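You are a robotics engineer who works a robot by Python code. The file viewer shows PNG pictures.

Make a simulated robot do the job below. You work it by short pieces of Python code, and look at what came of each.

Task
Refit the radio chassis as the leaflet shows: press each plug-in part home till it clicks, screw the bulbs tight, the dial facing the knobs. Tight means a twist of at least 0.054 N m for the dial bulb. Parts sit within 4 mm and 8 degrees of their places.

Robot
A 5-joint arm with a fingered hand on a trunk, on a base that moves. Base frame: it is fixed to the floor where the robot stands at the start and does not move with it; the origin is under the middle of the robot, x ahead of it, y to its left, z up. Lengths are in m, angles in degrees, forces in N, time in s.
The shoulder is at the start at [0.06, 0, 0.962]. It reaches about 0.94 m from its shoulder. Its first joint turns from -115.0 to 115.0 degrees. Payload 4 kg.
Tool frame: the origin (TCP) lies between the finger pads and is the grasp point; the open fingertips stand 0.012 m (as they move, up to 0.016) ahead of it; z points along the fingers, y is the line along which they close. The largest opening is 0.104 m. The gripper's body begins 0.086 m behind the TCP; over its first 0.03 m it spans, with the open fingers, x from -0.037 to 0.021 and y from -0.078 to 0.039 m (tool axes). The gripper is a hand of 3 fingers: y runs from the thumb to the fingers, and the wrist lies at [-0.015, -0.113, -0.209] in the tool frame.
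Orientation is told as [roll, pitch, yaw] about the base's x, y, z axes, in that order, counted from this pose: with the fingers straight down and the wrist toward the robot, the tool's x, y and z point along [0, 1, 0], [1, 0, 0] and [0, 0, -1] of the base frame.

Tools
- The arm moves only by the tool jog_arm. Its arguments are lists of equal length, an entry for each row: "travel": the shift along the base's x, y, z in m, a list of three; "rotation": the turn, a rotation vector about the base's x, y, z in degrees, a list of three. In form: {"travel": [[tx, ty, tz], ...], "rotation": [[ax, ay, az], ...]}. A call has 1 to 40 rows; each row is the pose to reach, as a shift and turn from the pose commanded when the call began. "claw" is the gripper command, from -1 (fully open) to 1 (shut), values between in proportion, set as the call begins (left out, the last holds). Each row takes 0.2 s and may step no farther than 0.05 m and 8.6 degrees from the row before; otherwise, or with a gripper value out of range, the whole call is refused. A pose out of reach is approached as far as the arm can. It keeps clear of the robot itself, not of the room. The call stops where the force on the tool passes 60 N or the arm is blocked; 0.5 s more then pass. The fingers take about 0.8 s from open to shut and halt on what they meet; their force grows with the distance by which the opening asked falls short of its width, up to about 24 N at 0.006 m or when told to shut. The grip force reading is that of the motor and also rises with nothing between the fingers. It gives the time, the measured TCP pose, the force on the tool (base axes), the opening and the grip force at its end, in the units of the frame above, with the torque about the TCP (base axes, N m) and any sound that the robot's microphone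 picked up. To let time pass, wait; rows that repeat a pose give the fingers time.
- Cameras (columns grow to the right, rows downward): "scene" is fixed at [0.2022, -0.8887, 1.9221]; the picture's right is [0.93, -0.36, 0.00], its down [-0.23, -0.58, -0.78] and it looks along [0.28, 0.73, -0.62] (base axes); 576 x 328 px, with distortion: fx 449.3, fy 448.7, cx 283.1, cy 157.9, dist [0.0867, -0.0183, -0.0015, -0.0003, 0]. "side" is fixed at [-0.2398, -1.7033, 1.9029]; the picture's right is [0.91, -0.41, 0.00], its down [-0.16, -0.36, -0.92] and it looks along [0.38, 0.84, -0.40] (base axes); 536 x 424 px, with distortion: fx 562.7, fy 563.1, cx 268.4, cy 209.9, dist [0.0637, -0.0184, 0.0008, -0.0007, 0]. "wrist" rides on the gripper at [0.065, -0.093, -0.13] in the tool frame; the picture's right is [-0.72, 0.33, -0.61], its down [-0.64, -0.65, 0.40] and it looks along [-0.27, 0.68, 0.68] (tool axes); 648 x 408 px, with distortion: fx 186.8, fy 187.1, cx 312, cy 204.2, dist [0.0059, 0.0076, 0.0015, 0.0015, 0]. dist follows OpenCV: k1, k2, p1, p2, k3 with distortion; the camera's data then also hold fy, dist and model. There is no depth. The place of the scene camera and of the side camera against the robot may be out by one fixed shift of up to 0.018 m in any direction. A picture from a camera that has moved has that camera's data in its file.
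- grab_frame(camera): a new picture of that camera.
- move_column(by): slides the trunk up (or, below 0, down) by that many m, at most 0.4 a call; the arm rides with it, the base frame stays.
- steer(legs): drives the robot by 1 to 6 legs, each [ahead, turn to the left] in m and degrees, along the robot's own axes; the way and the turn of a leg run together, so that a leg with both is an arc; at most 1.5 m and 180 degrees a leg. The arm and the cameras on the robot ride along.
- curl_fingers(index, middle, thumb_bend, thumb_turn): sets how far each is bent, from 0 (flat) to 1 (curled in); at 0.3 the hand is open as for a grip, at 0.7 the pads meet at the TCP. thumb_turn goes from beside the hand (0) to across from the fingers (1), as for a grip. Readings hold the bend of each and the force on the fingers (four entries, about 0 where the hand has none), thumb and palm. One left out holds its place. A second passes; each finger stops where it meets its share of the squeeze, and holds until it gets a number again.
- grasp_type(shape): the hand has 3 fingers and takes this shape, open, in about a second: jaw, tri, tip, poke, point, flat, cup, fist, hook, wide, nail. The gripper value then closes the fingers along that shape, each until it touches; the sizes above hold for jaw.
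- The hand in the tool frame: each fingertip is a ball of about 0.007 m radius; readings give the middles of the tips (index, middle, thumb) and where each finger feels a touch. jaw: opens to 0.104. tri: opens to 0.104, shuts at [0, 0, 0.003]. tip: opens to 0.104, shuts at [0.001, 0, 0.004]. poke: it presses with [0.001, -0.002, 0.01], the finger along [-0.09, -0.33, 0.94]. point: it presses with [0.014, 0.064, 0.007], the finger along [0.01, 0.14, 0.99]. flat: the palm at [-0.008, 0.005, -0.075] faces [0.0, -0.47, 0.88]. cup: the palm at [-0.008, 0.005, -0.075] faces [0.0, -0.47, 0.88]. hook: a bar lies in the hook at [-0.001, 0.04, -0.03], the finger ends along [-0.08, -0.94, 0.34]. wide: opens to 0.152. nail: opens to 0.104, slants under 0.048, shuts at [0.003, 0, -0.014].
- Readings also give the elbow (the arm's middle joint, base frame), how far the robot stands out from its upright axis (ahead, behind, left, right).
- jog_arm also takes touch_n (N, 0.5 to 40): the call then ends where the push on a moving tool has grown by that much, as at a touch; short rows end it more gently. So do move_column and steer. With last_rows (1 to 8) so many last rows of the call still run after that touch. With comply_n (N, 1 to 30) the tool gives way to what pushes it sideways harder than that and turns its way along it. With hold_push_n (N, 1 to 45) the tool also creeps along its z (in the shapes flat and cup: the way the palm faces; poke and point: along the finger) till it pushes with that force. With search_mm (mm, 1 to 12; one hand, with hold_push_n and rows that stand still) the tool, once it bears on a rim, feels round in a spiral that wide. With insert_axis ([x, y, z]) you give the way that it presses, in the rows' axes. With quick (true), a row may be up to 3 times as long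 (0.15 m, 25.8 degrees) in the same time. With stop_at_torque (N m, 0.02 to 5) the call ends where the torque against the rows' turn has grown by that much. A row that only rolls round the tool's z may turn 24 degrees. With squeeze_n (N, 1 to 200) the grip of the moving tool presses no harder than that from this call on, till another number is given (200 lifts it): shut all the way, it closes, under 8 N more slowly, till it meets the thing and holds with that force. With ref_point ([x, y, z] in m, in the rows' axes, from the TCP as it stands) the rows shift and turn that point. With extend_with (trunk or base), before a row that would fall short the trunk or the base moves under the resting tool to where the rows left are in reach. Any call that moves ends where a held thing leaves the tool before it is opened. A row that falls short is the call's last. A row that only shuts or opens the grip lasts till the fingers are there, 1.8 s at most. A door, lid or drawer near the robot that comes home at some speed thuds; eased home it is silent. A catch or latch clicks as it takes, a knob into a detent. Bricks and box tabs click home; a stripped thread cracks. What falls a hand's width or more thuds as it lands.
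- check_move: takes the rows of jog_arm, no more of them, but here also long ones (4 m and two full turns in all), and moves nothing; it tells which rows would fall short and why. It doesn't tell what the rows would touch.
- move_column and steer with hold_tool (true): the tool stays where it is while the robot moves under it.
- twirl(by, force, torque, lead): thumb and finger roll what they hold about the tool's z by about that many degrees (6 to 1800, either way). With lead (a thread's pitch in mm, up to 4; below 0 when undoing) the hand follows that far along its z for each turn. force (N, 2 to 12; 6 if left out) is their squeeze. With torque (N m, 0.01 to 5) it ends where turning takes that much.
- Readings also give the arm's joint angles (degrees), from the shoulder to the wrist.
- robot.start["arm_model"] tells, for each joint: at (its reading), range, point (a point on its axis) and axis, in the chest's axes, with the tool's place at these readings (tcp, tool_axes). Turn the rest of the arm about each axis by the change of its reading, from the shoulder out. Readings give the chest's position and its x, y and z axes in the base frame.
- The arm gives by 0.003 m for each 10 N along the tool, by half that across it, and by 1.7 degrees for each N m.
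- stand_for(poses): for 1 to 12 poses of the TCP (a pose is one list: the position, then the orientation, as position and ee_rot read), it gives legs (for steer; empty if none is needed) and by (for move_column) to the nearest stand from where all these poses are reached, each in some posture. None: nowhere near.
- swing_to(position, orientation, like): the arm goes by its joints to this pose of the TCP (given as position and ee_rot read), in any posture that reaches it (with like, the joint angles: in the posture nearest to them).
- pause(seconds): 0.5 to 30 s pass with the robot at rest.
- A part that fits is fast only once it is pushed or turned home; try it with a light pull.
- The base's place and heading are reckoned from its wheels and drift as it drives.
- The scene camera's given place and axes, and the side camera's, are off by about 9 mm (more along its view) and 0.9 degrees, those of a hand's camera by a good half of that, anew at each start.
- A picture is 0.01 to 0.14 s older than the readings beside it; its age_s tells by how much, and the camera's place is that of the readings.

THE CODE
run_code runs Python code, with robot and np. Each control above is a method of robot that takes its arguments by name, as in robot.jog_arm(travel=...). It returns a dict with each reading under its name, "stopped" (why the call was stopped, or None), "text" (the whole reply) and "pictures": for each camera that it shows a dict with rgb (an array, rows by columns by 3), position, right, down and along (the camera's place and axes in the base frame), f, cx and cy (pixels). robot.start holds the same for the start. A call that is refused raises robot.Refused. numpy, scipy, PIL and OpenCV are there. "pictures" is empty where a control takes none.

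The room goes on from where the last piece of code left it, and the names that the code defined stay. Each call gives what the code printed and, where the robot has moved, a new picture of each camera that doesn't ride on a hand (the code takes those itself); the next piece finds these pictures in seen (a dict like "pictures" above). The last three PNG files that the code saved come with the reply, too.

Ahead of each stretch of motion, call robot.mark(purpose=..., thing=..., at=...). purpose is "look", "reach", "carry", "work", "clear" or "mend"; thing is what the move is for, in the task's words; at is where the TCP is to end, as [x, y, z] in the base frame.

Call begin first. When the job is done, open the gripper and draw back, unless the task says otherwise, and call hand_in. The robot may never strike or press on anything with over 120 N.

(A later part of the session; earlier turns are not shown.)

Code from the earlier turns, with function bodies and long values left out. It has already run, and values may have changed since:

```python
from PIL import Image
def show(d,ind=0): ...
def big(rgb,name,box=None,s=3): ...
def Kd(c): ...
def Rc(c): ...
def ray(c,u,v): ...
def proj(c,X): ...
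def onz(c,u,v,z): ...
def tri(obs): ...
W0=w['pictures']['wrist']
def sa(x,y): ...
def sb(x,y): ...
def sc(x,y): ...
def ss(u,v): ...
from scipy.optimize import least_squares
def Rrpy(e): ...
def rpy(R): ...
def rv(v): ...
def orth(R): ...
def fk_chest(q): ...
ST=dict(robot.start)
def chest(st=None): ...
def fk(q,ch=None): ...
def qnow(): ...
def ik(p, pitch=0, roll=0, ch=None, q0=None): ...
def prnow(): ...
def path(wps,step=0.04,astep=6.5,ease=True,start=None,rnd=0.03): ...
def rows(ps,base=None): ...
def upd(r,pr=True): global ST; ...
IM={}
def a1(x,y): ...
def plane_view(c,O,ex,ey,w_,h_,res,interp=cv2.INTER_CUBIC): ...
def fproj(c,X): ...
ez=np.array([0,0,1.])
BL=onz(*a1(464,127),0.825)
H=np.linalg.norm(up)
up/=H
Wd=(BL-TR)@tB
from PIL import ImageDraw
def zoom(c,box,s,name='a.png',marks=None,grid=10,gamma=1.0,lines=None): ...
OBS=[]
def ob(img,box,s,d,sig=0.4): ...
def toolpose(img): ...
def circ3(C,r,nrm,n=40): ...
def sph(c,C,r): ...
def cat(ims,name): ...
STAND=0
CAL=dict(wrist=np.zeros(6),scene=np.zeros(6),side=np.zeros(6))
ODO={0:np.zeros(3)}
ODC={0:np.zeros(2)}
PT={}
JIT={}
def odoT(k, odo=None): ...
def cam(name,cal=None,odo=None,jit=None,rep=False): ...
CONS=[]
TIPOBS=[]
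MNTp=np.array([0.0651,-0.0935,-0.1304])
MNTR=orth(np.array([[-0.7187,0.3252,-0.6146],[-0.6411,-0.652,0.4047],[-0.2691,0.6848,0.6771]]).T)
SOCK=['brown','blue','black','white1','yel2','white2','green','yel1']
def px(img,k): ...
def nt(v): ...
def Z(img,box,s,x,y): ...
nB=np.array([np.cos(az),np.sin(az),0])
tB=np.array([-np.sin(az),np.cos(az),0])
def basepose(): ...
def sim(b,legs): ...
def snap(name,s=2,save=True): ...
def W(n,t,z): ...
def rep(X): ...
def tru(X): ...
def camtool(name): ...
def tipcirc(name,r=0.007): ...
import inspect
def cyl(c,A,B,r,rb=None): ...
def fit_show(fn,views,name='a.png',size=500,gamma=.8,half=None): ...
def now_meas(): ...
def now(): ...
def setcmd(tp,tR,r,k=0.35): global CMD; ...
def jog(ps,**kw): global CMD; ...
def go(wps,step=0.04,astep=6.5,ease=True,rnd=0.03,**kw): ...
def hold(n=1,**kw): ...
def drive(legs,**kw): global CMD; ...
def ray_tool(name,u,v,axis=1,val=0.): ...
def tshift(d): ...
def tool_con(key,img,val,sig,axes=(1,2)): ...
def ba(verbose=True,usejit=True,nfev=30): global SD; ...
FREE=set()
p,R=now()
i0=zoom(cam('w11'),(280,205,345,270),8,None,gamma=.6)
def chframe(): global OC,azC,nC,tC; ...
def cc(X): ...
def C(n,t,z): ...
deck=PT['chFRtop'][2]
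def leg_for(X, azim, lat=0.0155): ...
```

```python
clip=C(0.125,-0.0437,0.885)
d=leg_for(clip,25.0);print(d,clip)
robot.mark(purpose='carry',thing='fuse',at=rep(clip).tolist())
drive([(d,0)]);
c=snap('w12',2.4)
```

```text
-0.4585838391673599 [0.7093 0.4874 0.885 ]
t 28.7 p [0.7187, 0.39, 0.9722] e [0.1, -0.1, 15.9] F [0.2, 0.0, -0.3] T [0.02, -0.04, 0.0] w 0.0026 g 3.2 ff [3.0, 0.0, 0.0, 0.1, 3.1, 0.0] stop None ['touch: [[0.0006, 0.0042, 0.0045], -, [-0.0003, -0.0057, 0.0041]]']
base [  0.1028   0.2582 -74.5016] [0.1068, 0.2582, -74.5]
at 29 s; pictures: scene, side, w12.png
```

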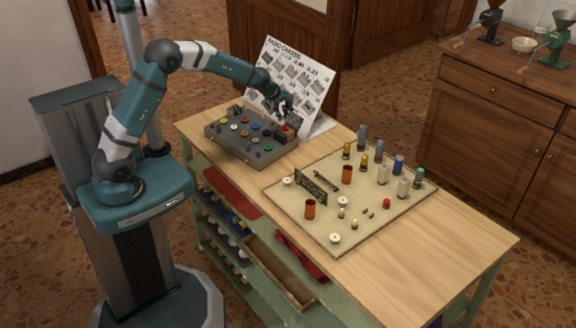

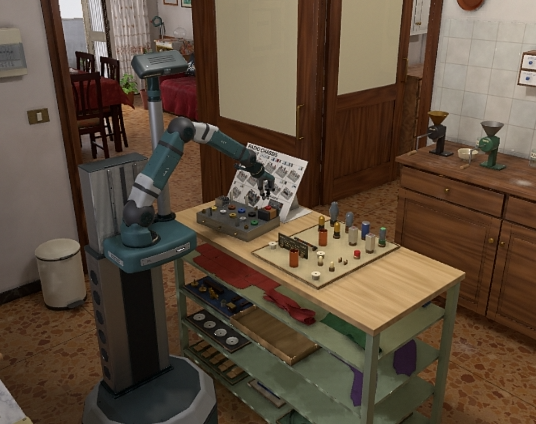

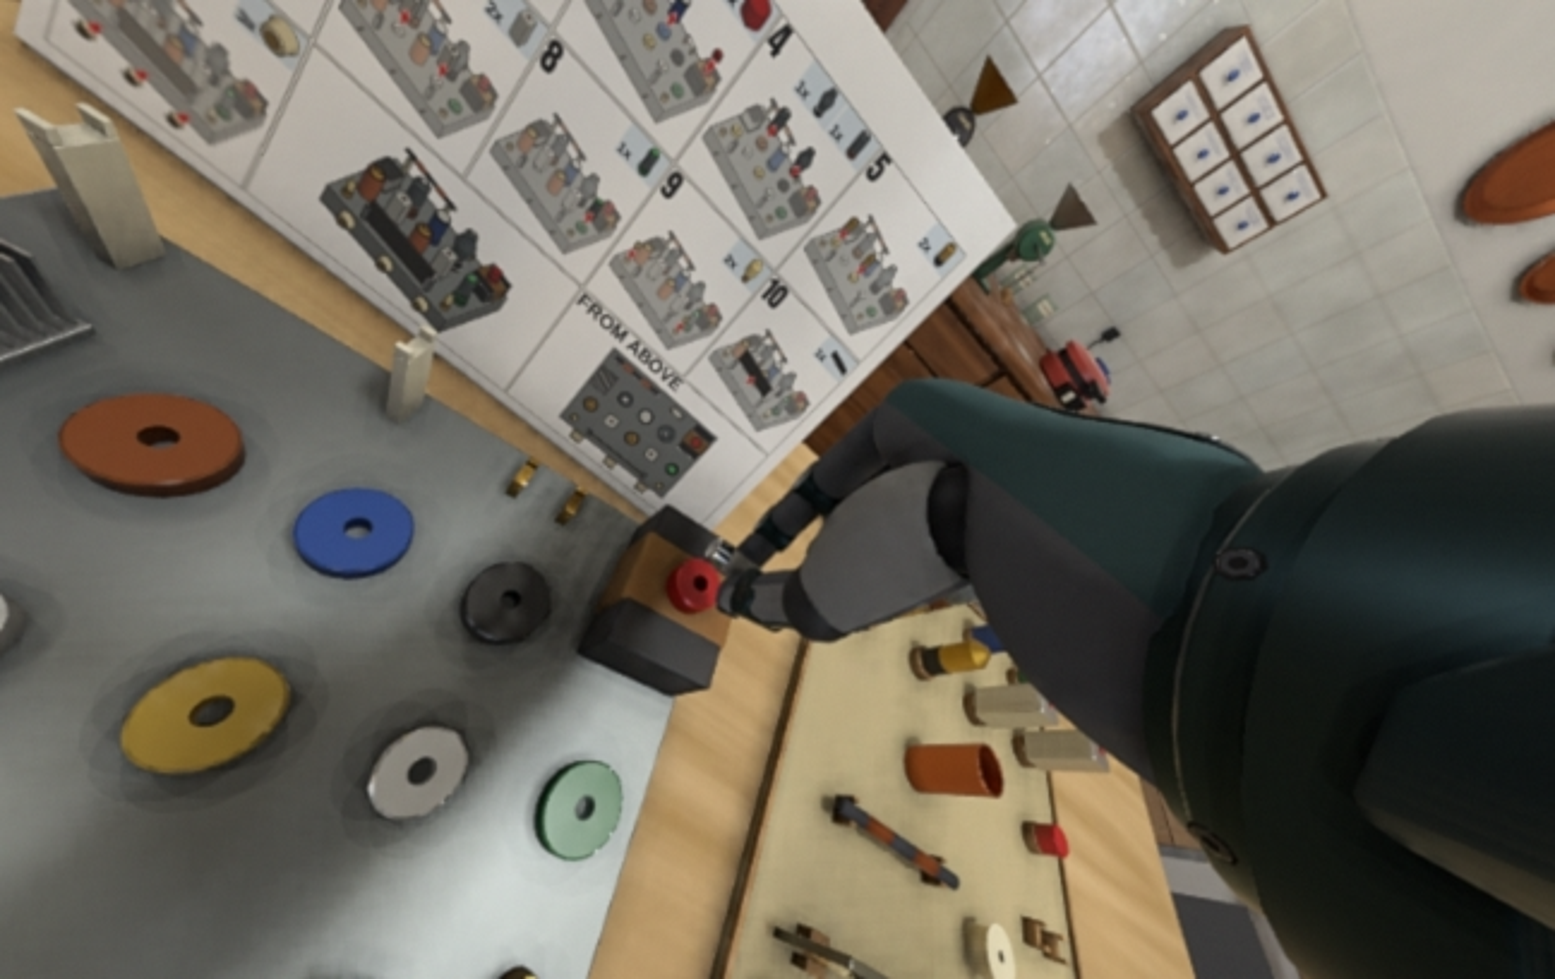

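```python
from scipy import ndimage as ndi
from scipy.optimize import minimize
def patch(c,X,h,res=0.0002,ex=None,ey=None):
    ex=-tB if ex is None else ex;ey=-nB if ey is None else ey
    return plane_view(c,np.array(X)-ex*h-ey*h,ex,ey,2*h+1e-7,2*h+1e-7,res),ex,ey
def findc(name,X,radii,srch=0.006,res=0.0002,free=True,c=None):
    c=c or cam(name);h=max(radii)+srch+0.003
    im,ex,ey=patch(c,X,h,res);f=ndi.gaussian_filter(np.sqrt(im.astype(float)+4),(2,2,0))
    gy=np.gradient(f,axis=0);gx=np.gradient(f,axis=1);n=im.shape[0];m=h/res-.5
    th=np.linspace(0,2*np.pi,48,endpoint=False);cs,sn=np.cos(th),np.sin(th)
    def score(cx,cy,rs):
        cx=np.atleast_1d(cx)[:,None];cy=np.atleast_1d(cy)[:,None];S=0
        for r in rs:
            co=[cy+sn*r/res,cx+cs*r/res]
            g=np.stack([ndi.map_coordinates(gx[...,k],co,order=1)*cs+ndi.map_coordinates(gy[...,k],co,order=1)*sn for k in range(3)],-1)
            S=S+np.sqrt(np.linalg.norm(g,axis=-1)).mean(1)
        return S
    g=np.arange(-srch/res,srch/res+1,2);GX,GY=np.meshgrid(g+m,g+m);sc_=score(GX.ravel(),GY.ravel(),radii);i=sc_.argmax()
    x0=np.r_[GX.ravel()[i],GY.ravel()[i],np.array(radii)/res]
    if free: s=minimize(lambda x:-score(x[0],x[1],x[2:]*res)[0],x0,method='Nelder-Mead',options=dict(xatol=.02,fatol=1e-6,initial_simplex=np.vstack([x0,x0+np.eye(len(x0))*1.5]))).x
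    else: s=np.r_[minimize(lambda x:-score(x[0],x[1],radii)[0],x0[:2],method='Nelder-Mead',options=dict(xatol=.02,fatol=1e-6,initial_simplex=np.vstack([x0[:2],x0[:2]+np.eye(2)*1.5]))).x,x0[2:]]
    Y=np.array(X)+ex*(s[0]-m)*res+ey*(s[1]-m)*res
    I=Image.fromarray((255*(im/255.)**.7).astype(np.uint8));d=ImageDraw.Draw(I)
    for r in s[2:]: 
        for t in th[::2]: d.point((s[0]+r*np.cos(t),s[1]+r*np.sin(t)),fill=(255,0,255))
    return Y,fproj(c,Y)[0],s[2:]*res,I
RAD={k:(0.0037,0.0175) for k in SOCK}
def addobs(name,k,uv,sig):
    OBS[:]=[o for o in OBS if not(o[0]==name and o[1]==k)];OBS.append((name,k,uv[0],uv[1],sig))
def auto(name,keys,srch=0.006,sig=0.25,out='a.png',free=True):
    ims=[]
    for k in keys:
        Y,uv,r,I=findc(name,PT[k],RAD[k],srch,free=free);print(k,'d(mm)',np.round((Y-PT[k])[:2]*1000,1),'r',np.round(r*1000,1),uv.round(1));addobs(name,k,uv,sig);ims.append(I)
    if out: cat(ims,out)
c=cam('w12');ims=[patch(c,PT[k],0.028)[0] for k in ('brown','blue','black','yel2','white2','green','red')]
cat([Image.fromarray(i) for i in ims],'a.png')
BLc=BL+[0,0,0.004]
im=plane_view(c,BLc+up*(H+.02)+tB*.02,-tB,-up,Wd+.05,H+.05,0.00028)
Image.fromarray(im).save('b.png')
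```

```text
at 29 s; pictures: a.png, b.png
```

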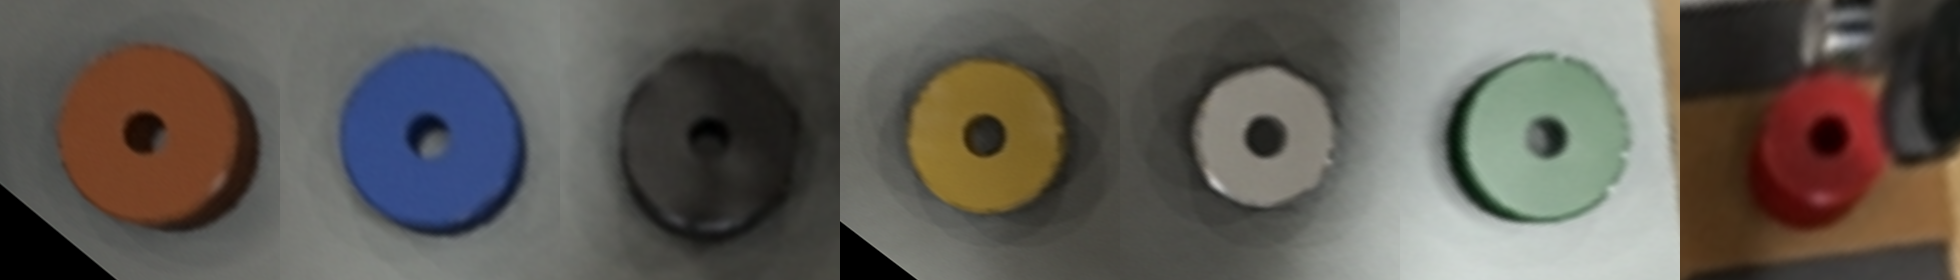

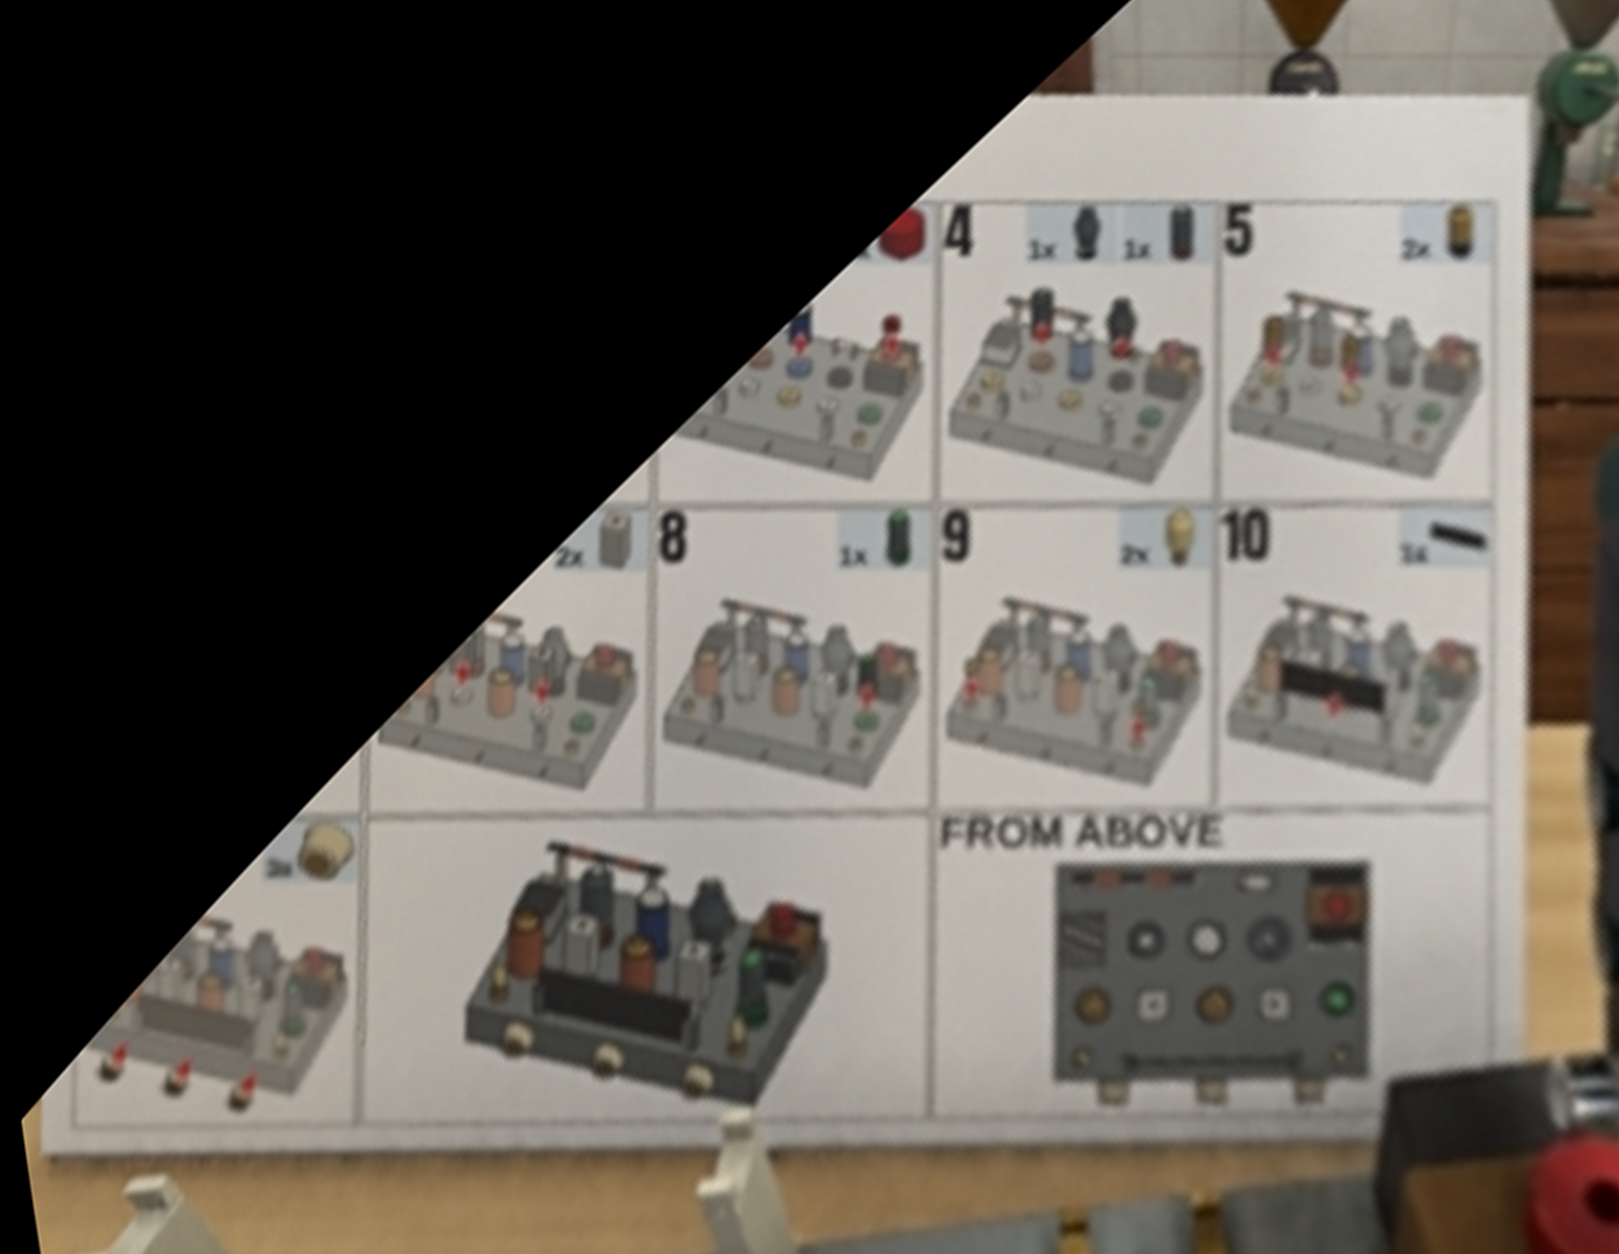

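```python
RAD=dict(brown=(.0042,.0176),blue=(.0042,.0176),black=(.0042,),yel1=(.0042,.0153),yel2=(.0042,.0153),white1=(.0042,.014),white2=(.0042,.014),green=(.0042,.0164),red=(.0042,),knob1=(.003,.018),knob2=(.003,.018),knob3=(.003,.018))
auto('w12',['brown','blue','black','yel2','white2','green','red'],out='a.png',srch=.004)
auto('w1',SOCK+['red'],out='b.png',srch=.002)
for n in('w3','w4','w5','w7'): auto(n,['knob2'],out=None,srch=.002)
ob('w12',(0,0),2.4,dict(leafTR=(1016,225),knob2=(996,950)),.6)
ba();chframe()
zoom(cam('w12'),(200,180,255,230),20,'c.png',gamma=.7);
```

```text
brown d(mm) [ 1.6 -0.7] r [ 4.1 18.1] [ 65.9 181.8]
blue d(mm) [ 1.1 -1.5] r [ 4.2 18. ] [148.8 219.7]
black d(mm) [ 0.8 -1.7] r [4.] [212.4 249.3]
yel2 d(mm) [ 1.  -0.7] r [ 4.2 15.3] [ 88.  295.9]
white2 d(mm) [ 0.8 -0.7] r [ 3.9 14. ] [175.1 320.7]
green d(mm) [ 0.7 -1.1] r [ 4.  16.9] [243.3 336.3]
red d(mm) [ 1.3 -1.6] r [3.7] [291.6 242.6]
brown d(mm) [ 0.1 -0.3] r [ 3.5 18.2] [213.9 117.7]
blue d(mm) [-0.3 -0.6] r [ 2.9 18. ] [240.6 143.9]
black d(mm) [-0.6 -0.5] r [2.3] [266.2 168.7]
white1 d(mm) [-0.3 -0.5] r [ 3.6 14.2] [186.1 133.7]
yel2 d(mm) [-0.1 -0.1] r [ 3.4 15.5] [218.1 162.8]
white2 d(mm) [-0.1 -0. ] r [ 3.1 14.1] [247.3 189.6]
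green d(mm) [-0.4 -0.1] r [ 2.6 17. ] [276.1 213.6]
yel1 d(mm) [-0.2 -0.3] r [ 3.6 15.5] [150.1 101. ]
red d(mm) [-0.3  0.1] r [2.8] [310.1 175.1]
knob2 d(mm) [-0.1 -0.1] r [ 3.  17.1] [ 79.6 221.4]
knob2 d(mm) [-0.  -0.1] r [ 3.  17.2] [201.  212.5]
knob2 d(mm) [-0.  -0.1] r [ 3.  17.1] [209.9 194.3]
knob2 d(mm) [-0.2 -0.1] r [ 3.  17.1] [209.7 194.5]
cost 39.6 414 186 wrist [-0.0033  0.0019 -0.0091 -0.0595 -0.1602  0.3124] [0.0008 0.0008 0.0015 0.1418 0.103  0.107 ]
odo [-0.0091 -0.0007  1.0215] [0.001  0.0016 0.1342]
at 29 s; pictures: a.png, b.png, c.png
```

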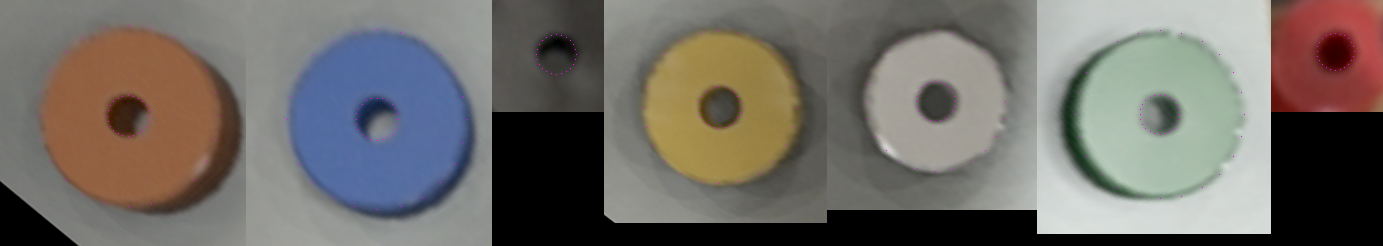

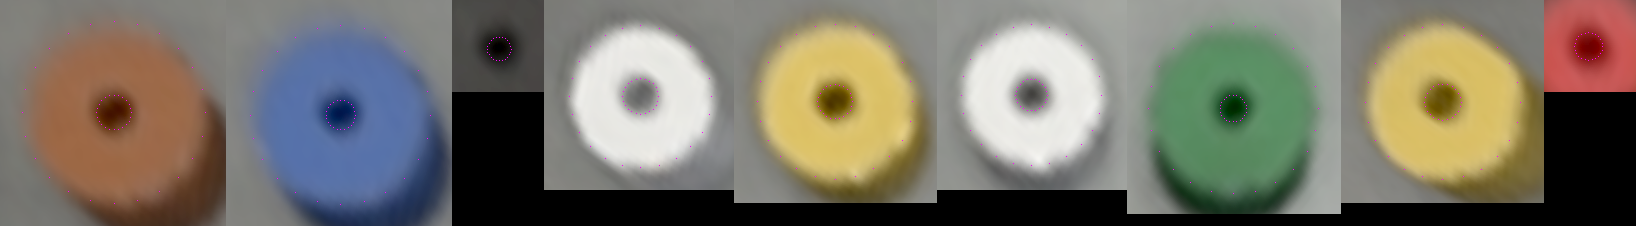

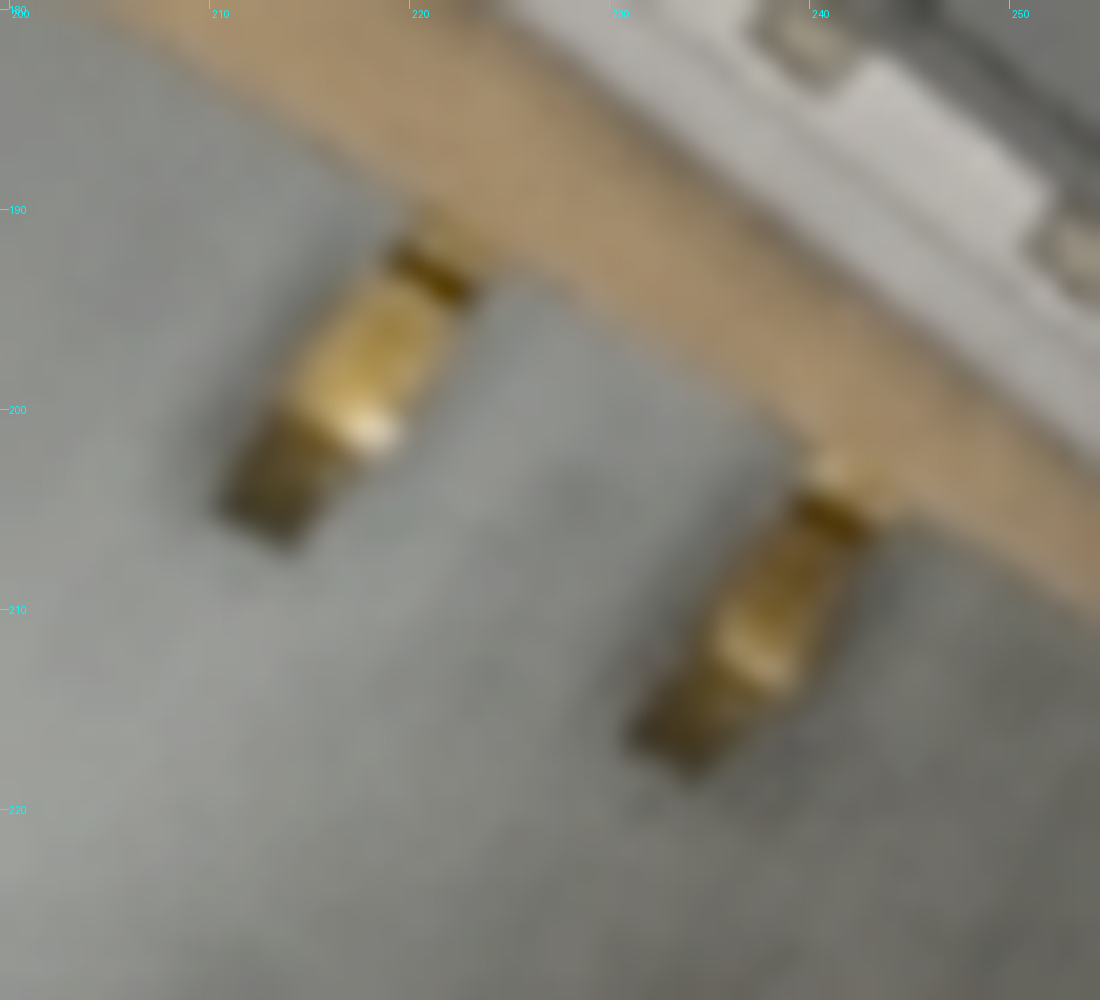

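```python
c=cam('w12');deck=PT['chFRtop'][2];print(deck,azC)
def on_plane(c,u,v,nrm,X0):
    o,r=ray(c,u,v);return o+r*((np.array(X0)-o)@nrm)/(r@nrm)
for b,nu,fu in (((212.3,205.8),(217,200.3),(222.3,191.3)),((232.6,217.2),(237.3,212.3),(242,203.2))):
    B=onz(c,*b,deck);N=on_plane(c,*nu,nC,B+nC*.0012);Fa=onz(c,*fu,N[2]);print(cc(B),cc(N),cc(Fa))
def inhand(name,fn,size=600,box=None,out='a.png',gamma=.6):
    c=cam(name);p,R=camtool(name);L=fn(c,p,R)
    return zoom(c,box,size/(box[2]-box[0]),out,lines=L,gamma=gamma)
def fuse_m(x0,yaw=0,pit=0):
    a=rv([0,0,yaw])@rv([0,pit,0])@np.array([1.,0,0]);m=np.array([0.0005,-0.0007,0.0043])
    return lambda c,p,R:cyl(c,p+R@(m+a*(x0+.019)),p+R@(m+a*(x0-.019)),.005)
cat([inhand(n,fuse_m(-0.003),700,(285,213,330,258),None) for n in('w11','w12')],'a.png')
```

```text
0.8683229115933465 25.414025948857077
[ 0.1171 -0.0301  0.8683] [ 0.1183 -0.0312  0.8841] [ 0.1329 -0.03    0.8841]
[ 0.1168 -0.0581  0.8683] [ 0.118  -0.0586  0.8836] [ 0.133  -0.0577  0.8836]
at 29 s; pictures: a.png
```

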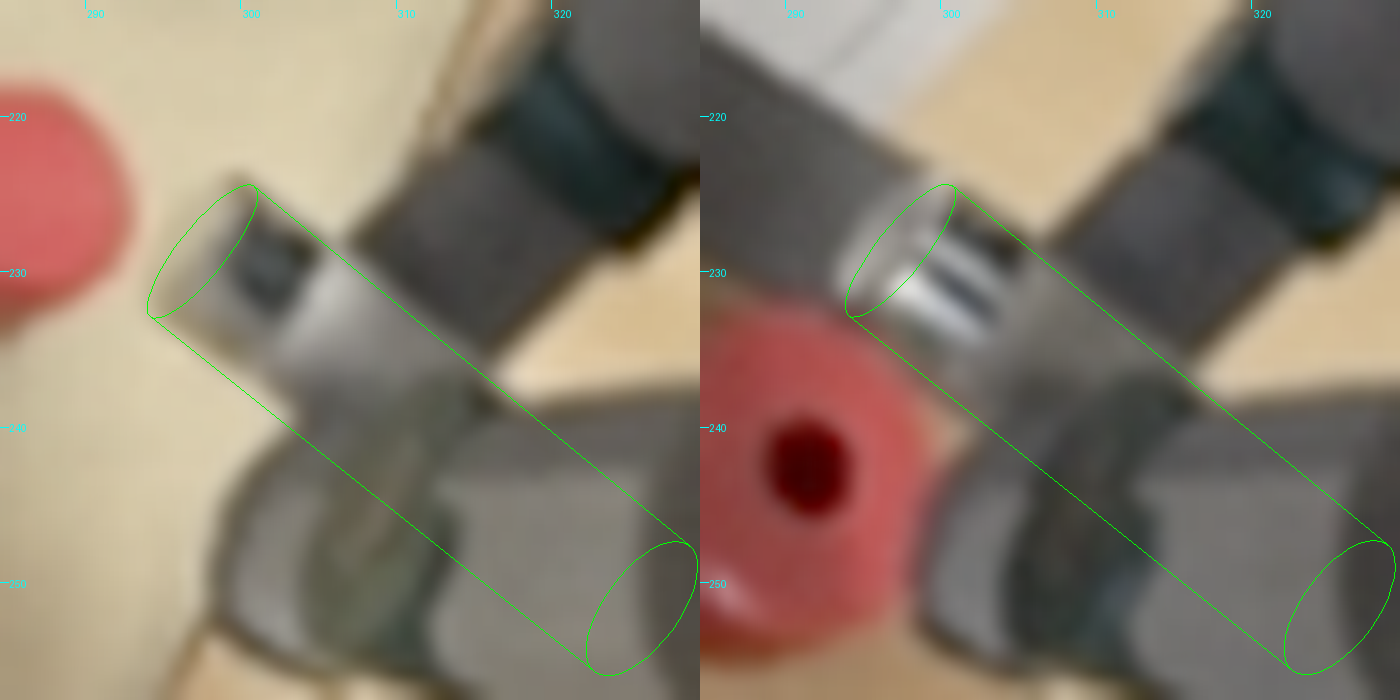

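```python
def tcp_for(X,off,pitch=0,roll=0):
    # TCP (as reckoned) that puts the tool point off at the true point X
    x=rep(X);p=x.copy()
    for _ in range(3):
        q,e=ik(p,pitch,roll);p=x-fk(q)[1]@np.array(off)
    return p
clip=C(0.1253,-0.0443,0.881);offF=np.array([-0.002,-0.0007,0.0043])
h=tcp_for(clip+[0,0,0.022],offF);print(h,cc(onz(cam('w12'),580/2.4,650/2.4,deck)))
go([np.r_[h[:2],0.968],h],step=0.03,rnd=0.025)
c=snap('w13',2.4)
```

```text
[0.7222 0.4783 0.9073] [ 0.0613 -0.0994  0.8683]
t 30.7 p [0.7231, 0.4775, 0.9064] e [0.0, 0.0, 23.3] F [0.4, 0.2, 0.1] T [-0.01, -0.03, 0.02] w 0.0026 g 2.9 ff [3.1, 0.0, 0.0, 0.1, 3.1, 0.0] stop None ['touch: [[0.0015, 0.0036, 0.0032], -, [0.0004, -0.0061, 0.0041]]', "joints allow a turn about the tool's z of: [0.0, 0.0]"]
at 31 s; pictures: scene, side, w13.png
```

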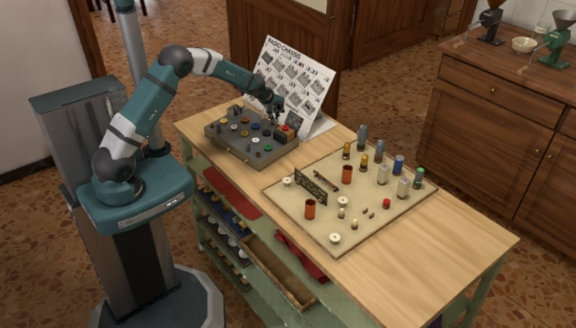

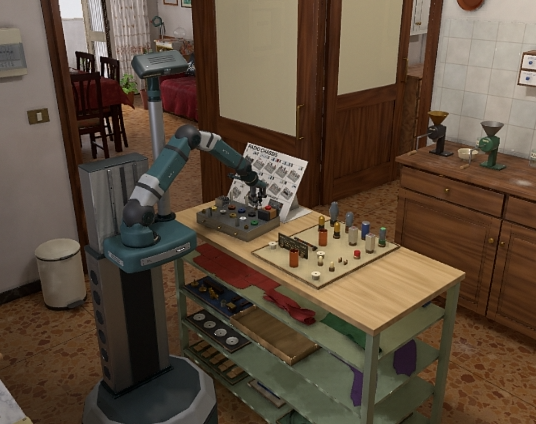

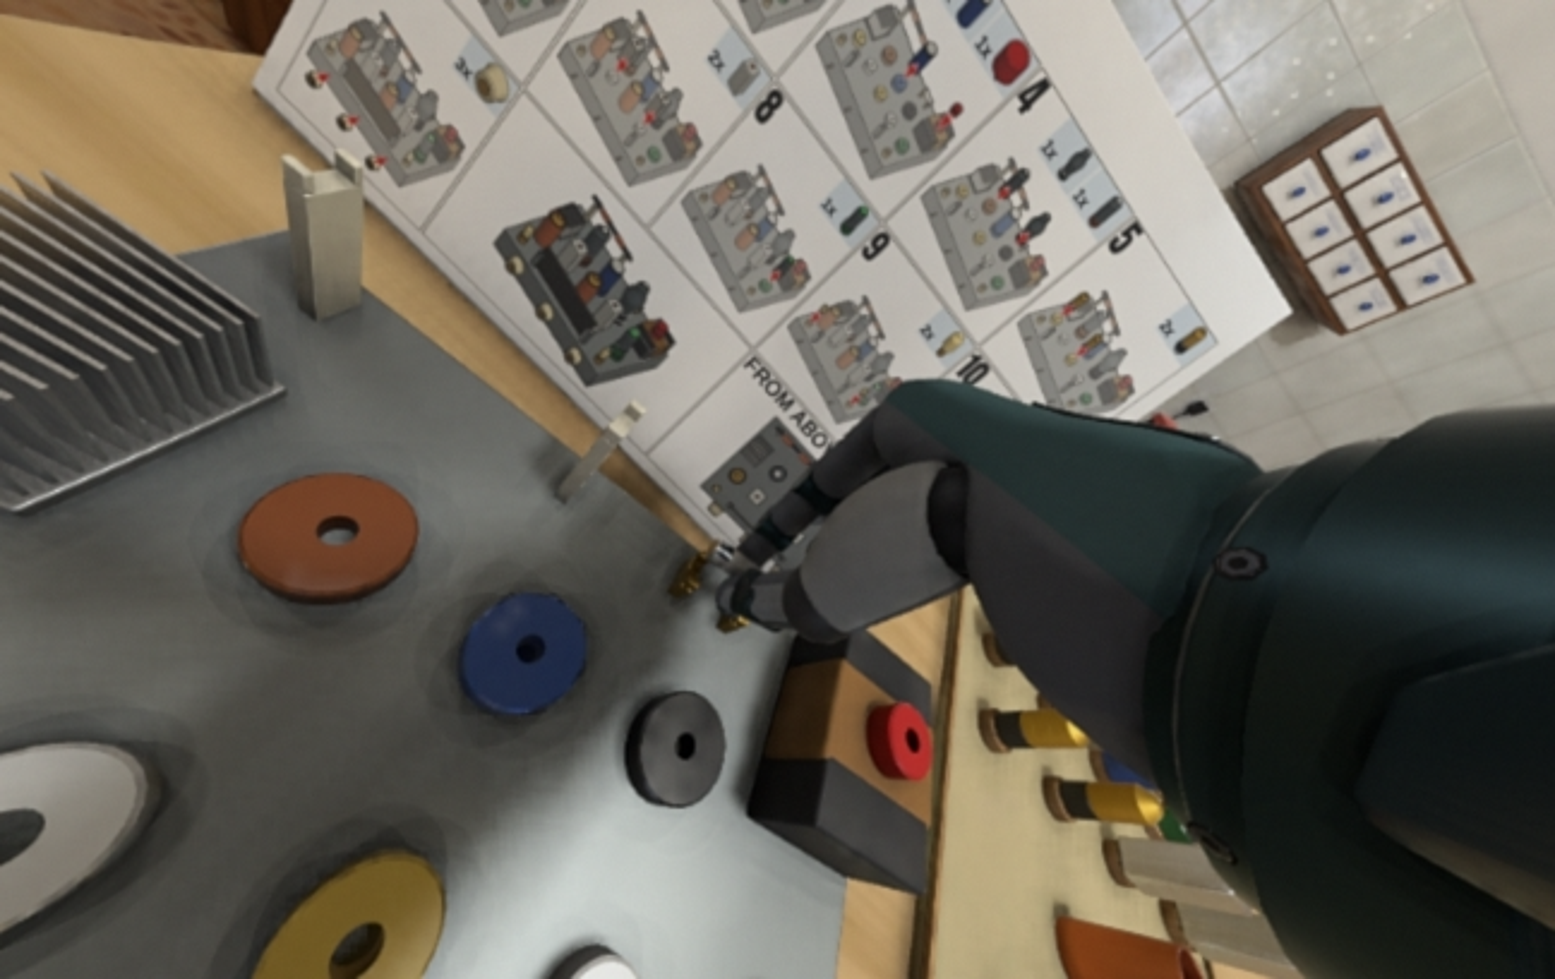

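```python
RAD['black']=(.0042,.0172);RAD['red']=(.004,.011)
auto('w13',['brown','blue','black','red'],out='b.png',srch=.002)
auto('w12',['black','red'],out=None,srch=.002)
ob('w13',(0,0),2.4,dict(leafTR=(1292,314)),.6)
ba();chframe()
def boxl(c,X,a,b,h,ea=None,eb=None):
    ea=nC if ea is None else ea;eb=tC if eb is None else eb
    q=[X+ea*a*i+eb*b*j for i,j in((1,1),(1,-1),(-1,-1),(-1,1),(1,1))];q=np.array(q)
    return [fproj(c,q),fproj(c,q+[0,0,h])]+[fproj(c,np.array([x,x+[0,0,h]])) for x in q[:4]]
deck=PT['chFRtop'][2]
def clips(c): return boxl(c,C(.1253,-.0303,deck),.0085,.0025,.0157)+boxl(c,C(.1253,-.0583,deck),.0085,.0025,.0157)
cat([zoom(cam('w13'),(270,218,320,268),15,None,gamma=.55,lines=clips(cam('w13'))),zoom(cam('w12'),(200,180,250,230),15,None,gamma=.7,lines=clips(cam('w12')))],'a.png')
p,R=camtool('w13');print(cc(p+R@offF),cc(tru(ST['position'])+R@offF),rpy(R))
```

```text
brown d(mm) [ 0.2 -0.9] r [ 4.2 17.8] [140.4 220.7]
blue d(mm) [ 0.3 -0.5] r [ 4.1 18. ] [220.7 270. ]
black d(mm) [-0.2 -0.2] r [ 3.8 17.6] [285.  310.5]
red d(mm) [-0.8  0.7] r [ 3.7 13.3] [379.7 308.2]
black d(mm) [ 0.4 -0. ] r [ 3.9 17.4] [212.6 249. ]
red d(mm) [ 0.3 -0.1] r [ 3.6 11.8] [291.6 242.5]
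cost 43.3 430 192 wrist [-0.0033  0.0017 -0.0086 -0.1289 -0.1637  0.3109] [0.0008 0.0008 0.0014 0.1358 0.0979 0.1033]
odo [-0.0089 -0.0006  1.0478] [0.001  0.0016 0.1302]
  res scene fuse [-0.4155 -0.9452]
[ 0.1244 -0.0449  0.9014] [ 0.1256 -0.0448  0.9021] [ 0.0432  0.0612 24.3599]
at 31 s; pictures: b.png, a.png
```

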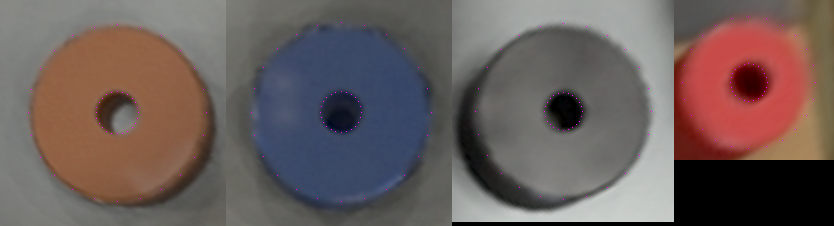

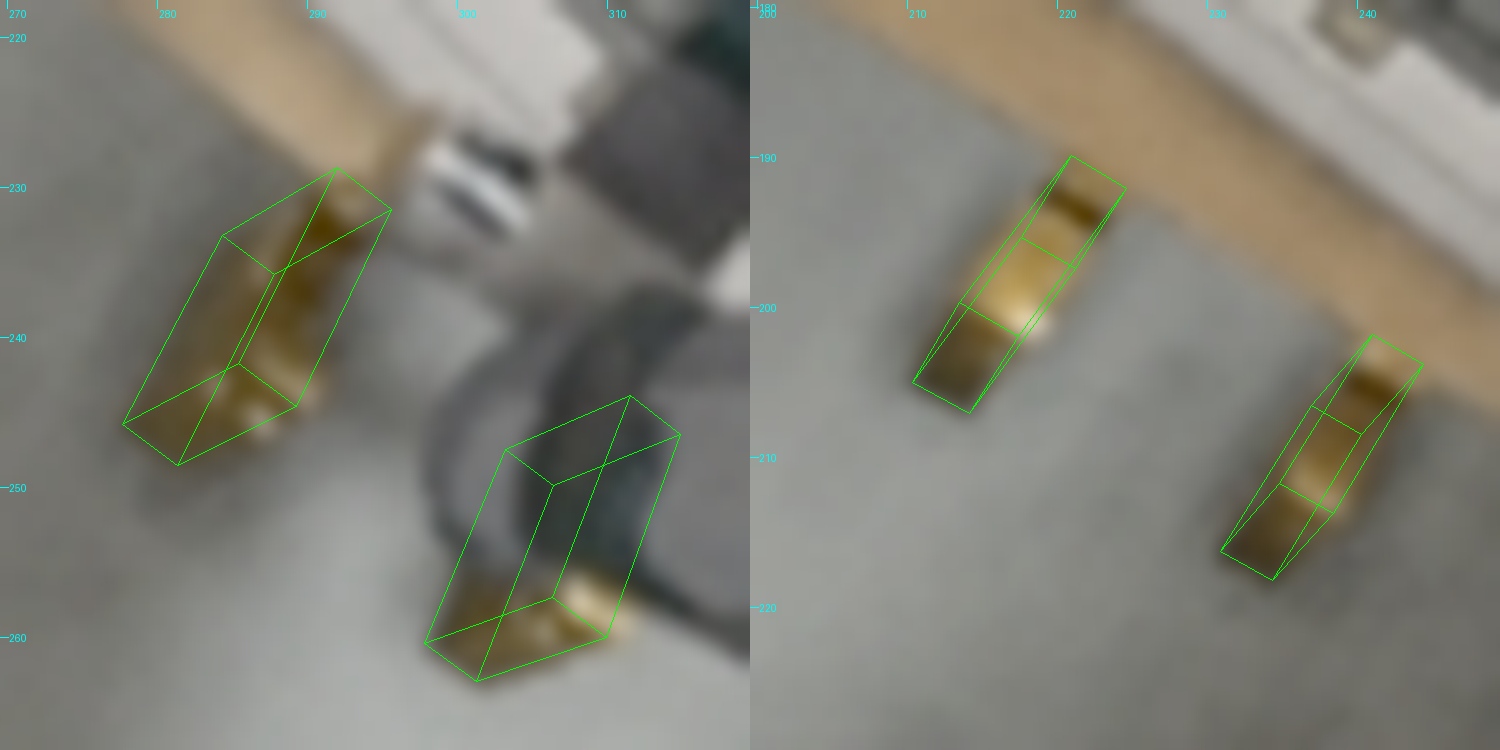

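```python
def down(dz,dxy=(0,0),step=0.003,**kw):
    p,R=now();n=max(1,int(np.ceil(abs(dz)/step)));out=[]
    q,_=ik(p,*prnow());Ra=fk(q)[1]
    q,_=ik(p+[dxy[0],dxy[1],0],*prnow());Rb=fk(q)[1]@Ra.T@R
    for i in range(1,n+1): out.append((p+[dxy[0],dxy[1],-dz*i/n],Rb))
    return jog(out,**kw)
robot.mark(purpose='work',thing='fuse',at=(h-[0,0,.022]).tolist())
r=down(0.025,(tC*0.0005)[:2],touch_n=2.5)
c=snap('w14',save=False);p,R=camtool('w14');print(cc(p+R@offF),ST['fingertips'])
zoom(cam('w14'),(280,210,330,260),15,'a.png',gamma=.55,lines=clips(cam('w14')));
```

```text
t 32.5 p [0.7217, 0.4785, 0.8972] e [0.1, 0.0, 23.3] F [0.0, 0.3, -0.9] T [0.02, 0.03, -0.03] w 0.0049 g 4.5 ff [4.0, 0.0, 0.0, 0.1, 3.9, 0.1] stop stopped in row 6: the force on the tool changed by as much as was asked; the commanded pose now lies on the row's line, as far along as the tool got ['touch: [[0.0007, 0.0036, 0.0031], -, [0.0007, -0.0061, 0.003]]', "joints allow a turn about the tool's z of: [0.0, 0.0]", "stopped in row 6: the force on the tool changed by as much as was asked; the commanded pose now lies on the row's line, as far along as the tool got"]
[ 0.1248 -0.0431  0.891 ] [[0.0014, 0.009, 0.0033], [-0.0084, -0.0027, -0.0545], [-0.0001, -0.0111, 0.0026]]
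at 32 s; pictures: scene, side, a.png
```

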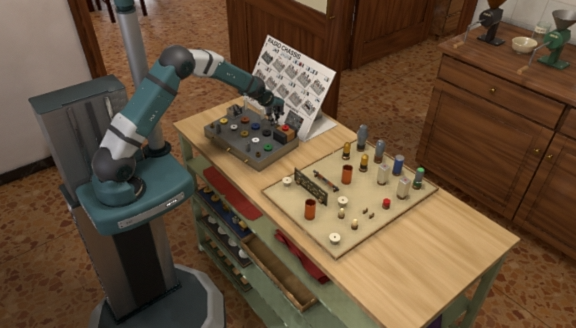

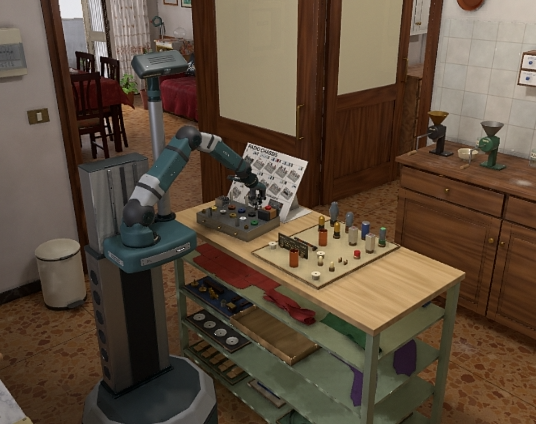

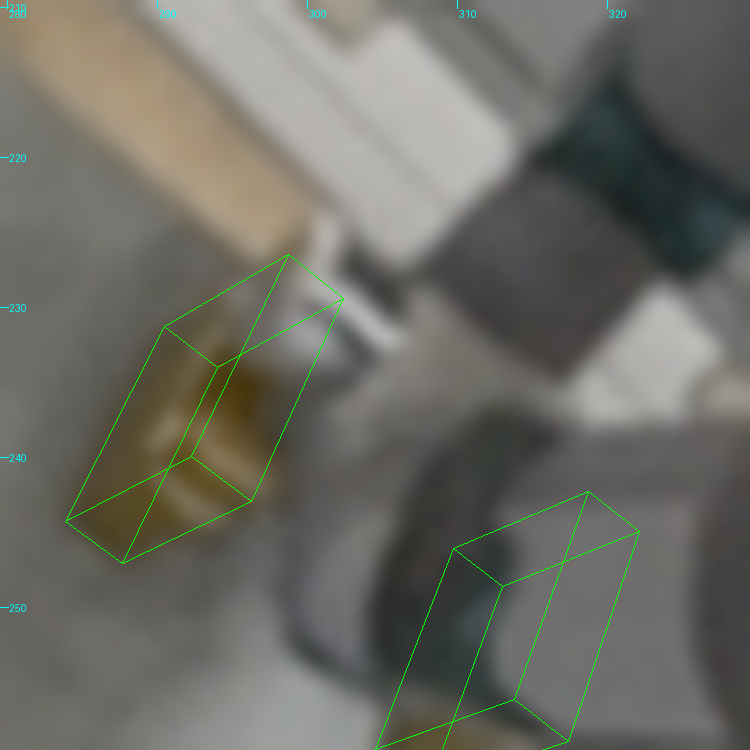

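```python
r=hold(8,claw=1,squeeze_n=9,hold_push_n=4)
c=snap('w15',save=False);p,R=camtool('w15');print(cc(p+R@offF),ST['fingertips'])
zoom(cam('w15'),(280,210,330,260),15,'a.png',gamma=.55,lines=clips(cam('w15')));
```

```text
t 34.6 p [0.7226, 0.4774, 0.8829] e [0.0, 0.0, 23.3] F [0.1, -0.5, -0.4] T [-0.02, -0.01, -0.01] w 0.0 g 8.4 ff [1.4, 0.1, 0.1, 0.1, 0.0, 0.0] stop None ['mean force: [0.07, -0.14, -0.08]', 'touch: [[0.0018, 0.0042, -0.0119], -, -]', "joints allow a turn about the tool's z of: [0.0, 0.0]"]
[ 0.125  -0.0437  0.8772] [[0.0018, 0.0036, 0.0035], [-0.0092, -0.0041, -0.0548], [-0.0004, -0.0066, 0.0026]]
at 35 s; pictures: scene, side, a.png
```

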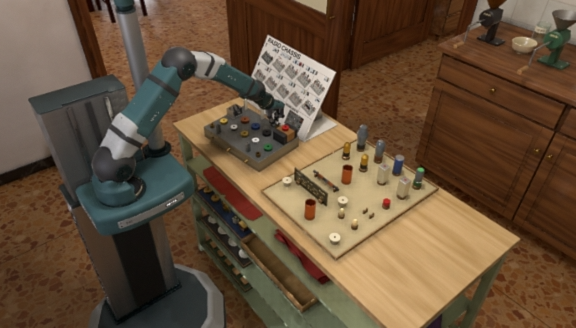

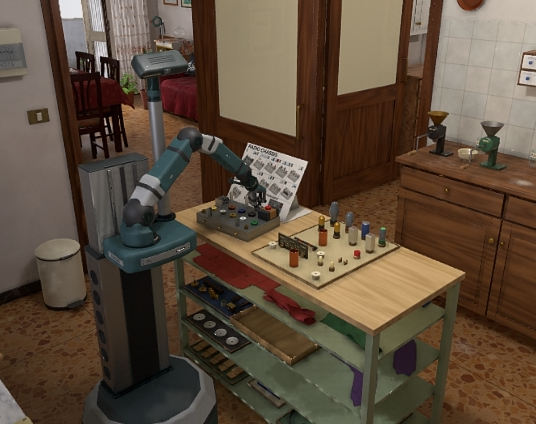

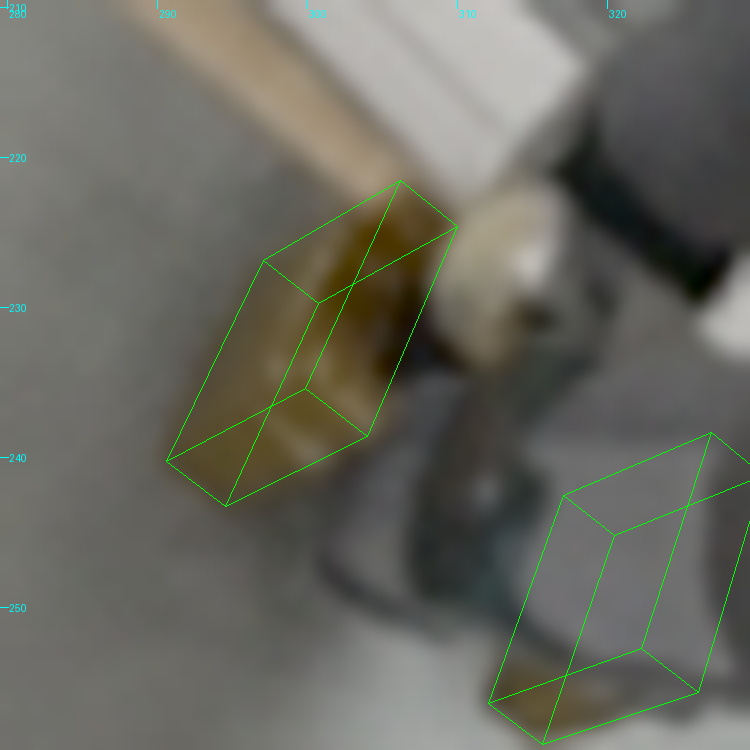

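```python
for y in (-0.004,-0.001,0.002): print(ray_tool('w15',312,228,1,y))
p,R=camtool('w15');print([R.T@(C(.1253,t,.884)-p) for t in(-.0303,-.0583)])
zoom(cam('w15'),(285,205,350,270),14,'a.png',gamma=.5)
def fx(name):
    c=dict(cam(name));c['rgb']=seen[name]['rgb'];return c
def fixed_zoom(X,h=14,out='b.png',fn=None,size=700,gamma=.7):
    ims=[]
    for n in('scene','side'):
        c=fx(n);u,v=fproj(c,X)[0].astype(int);ims.append(zoom(c,(u-h,v-h,u+h,v+h),size/2/h,None,gamma=gamma,lines=fn(c) if fn else None))
    cat(ims,out)
fixed_zoom(C(.1253,-.044,.89),fn=clips)
```

```text
[ 0.0118 -0.004  -0.0144]
[ 0.01   -0.001  -0.0107]
[ 0.0083  0.002  -0.0071]
[array([ 0.0114, -0.0006, -0.0024]), array([-0.0166, -0.0001, -0.0025])]
at 35 s; pictures: a.png, b.png
```

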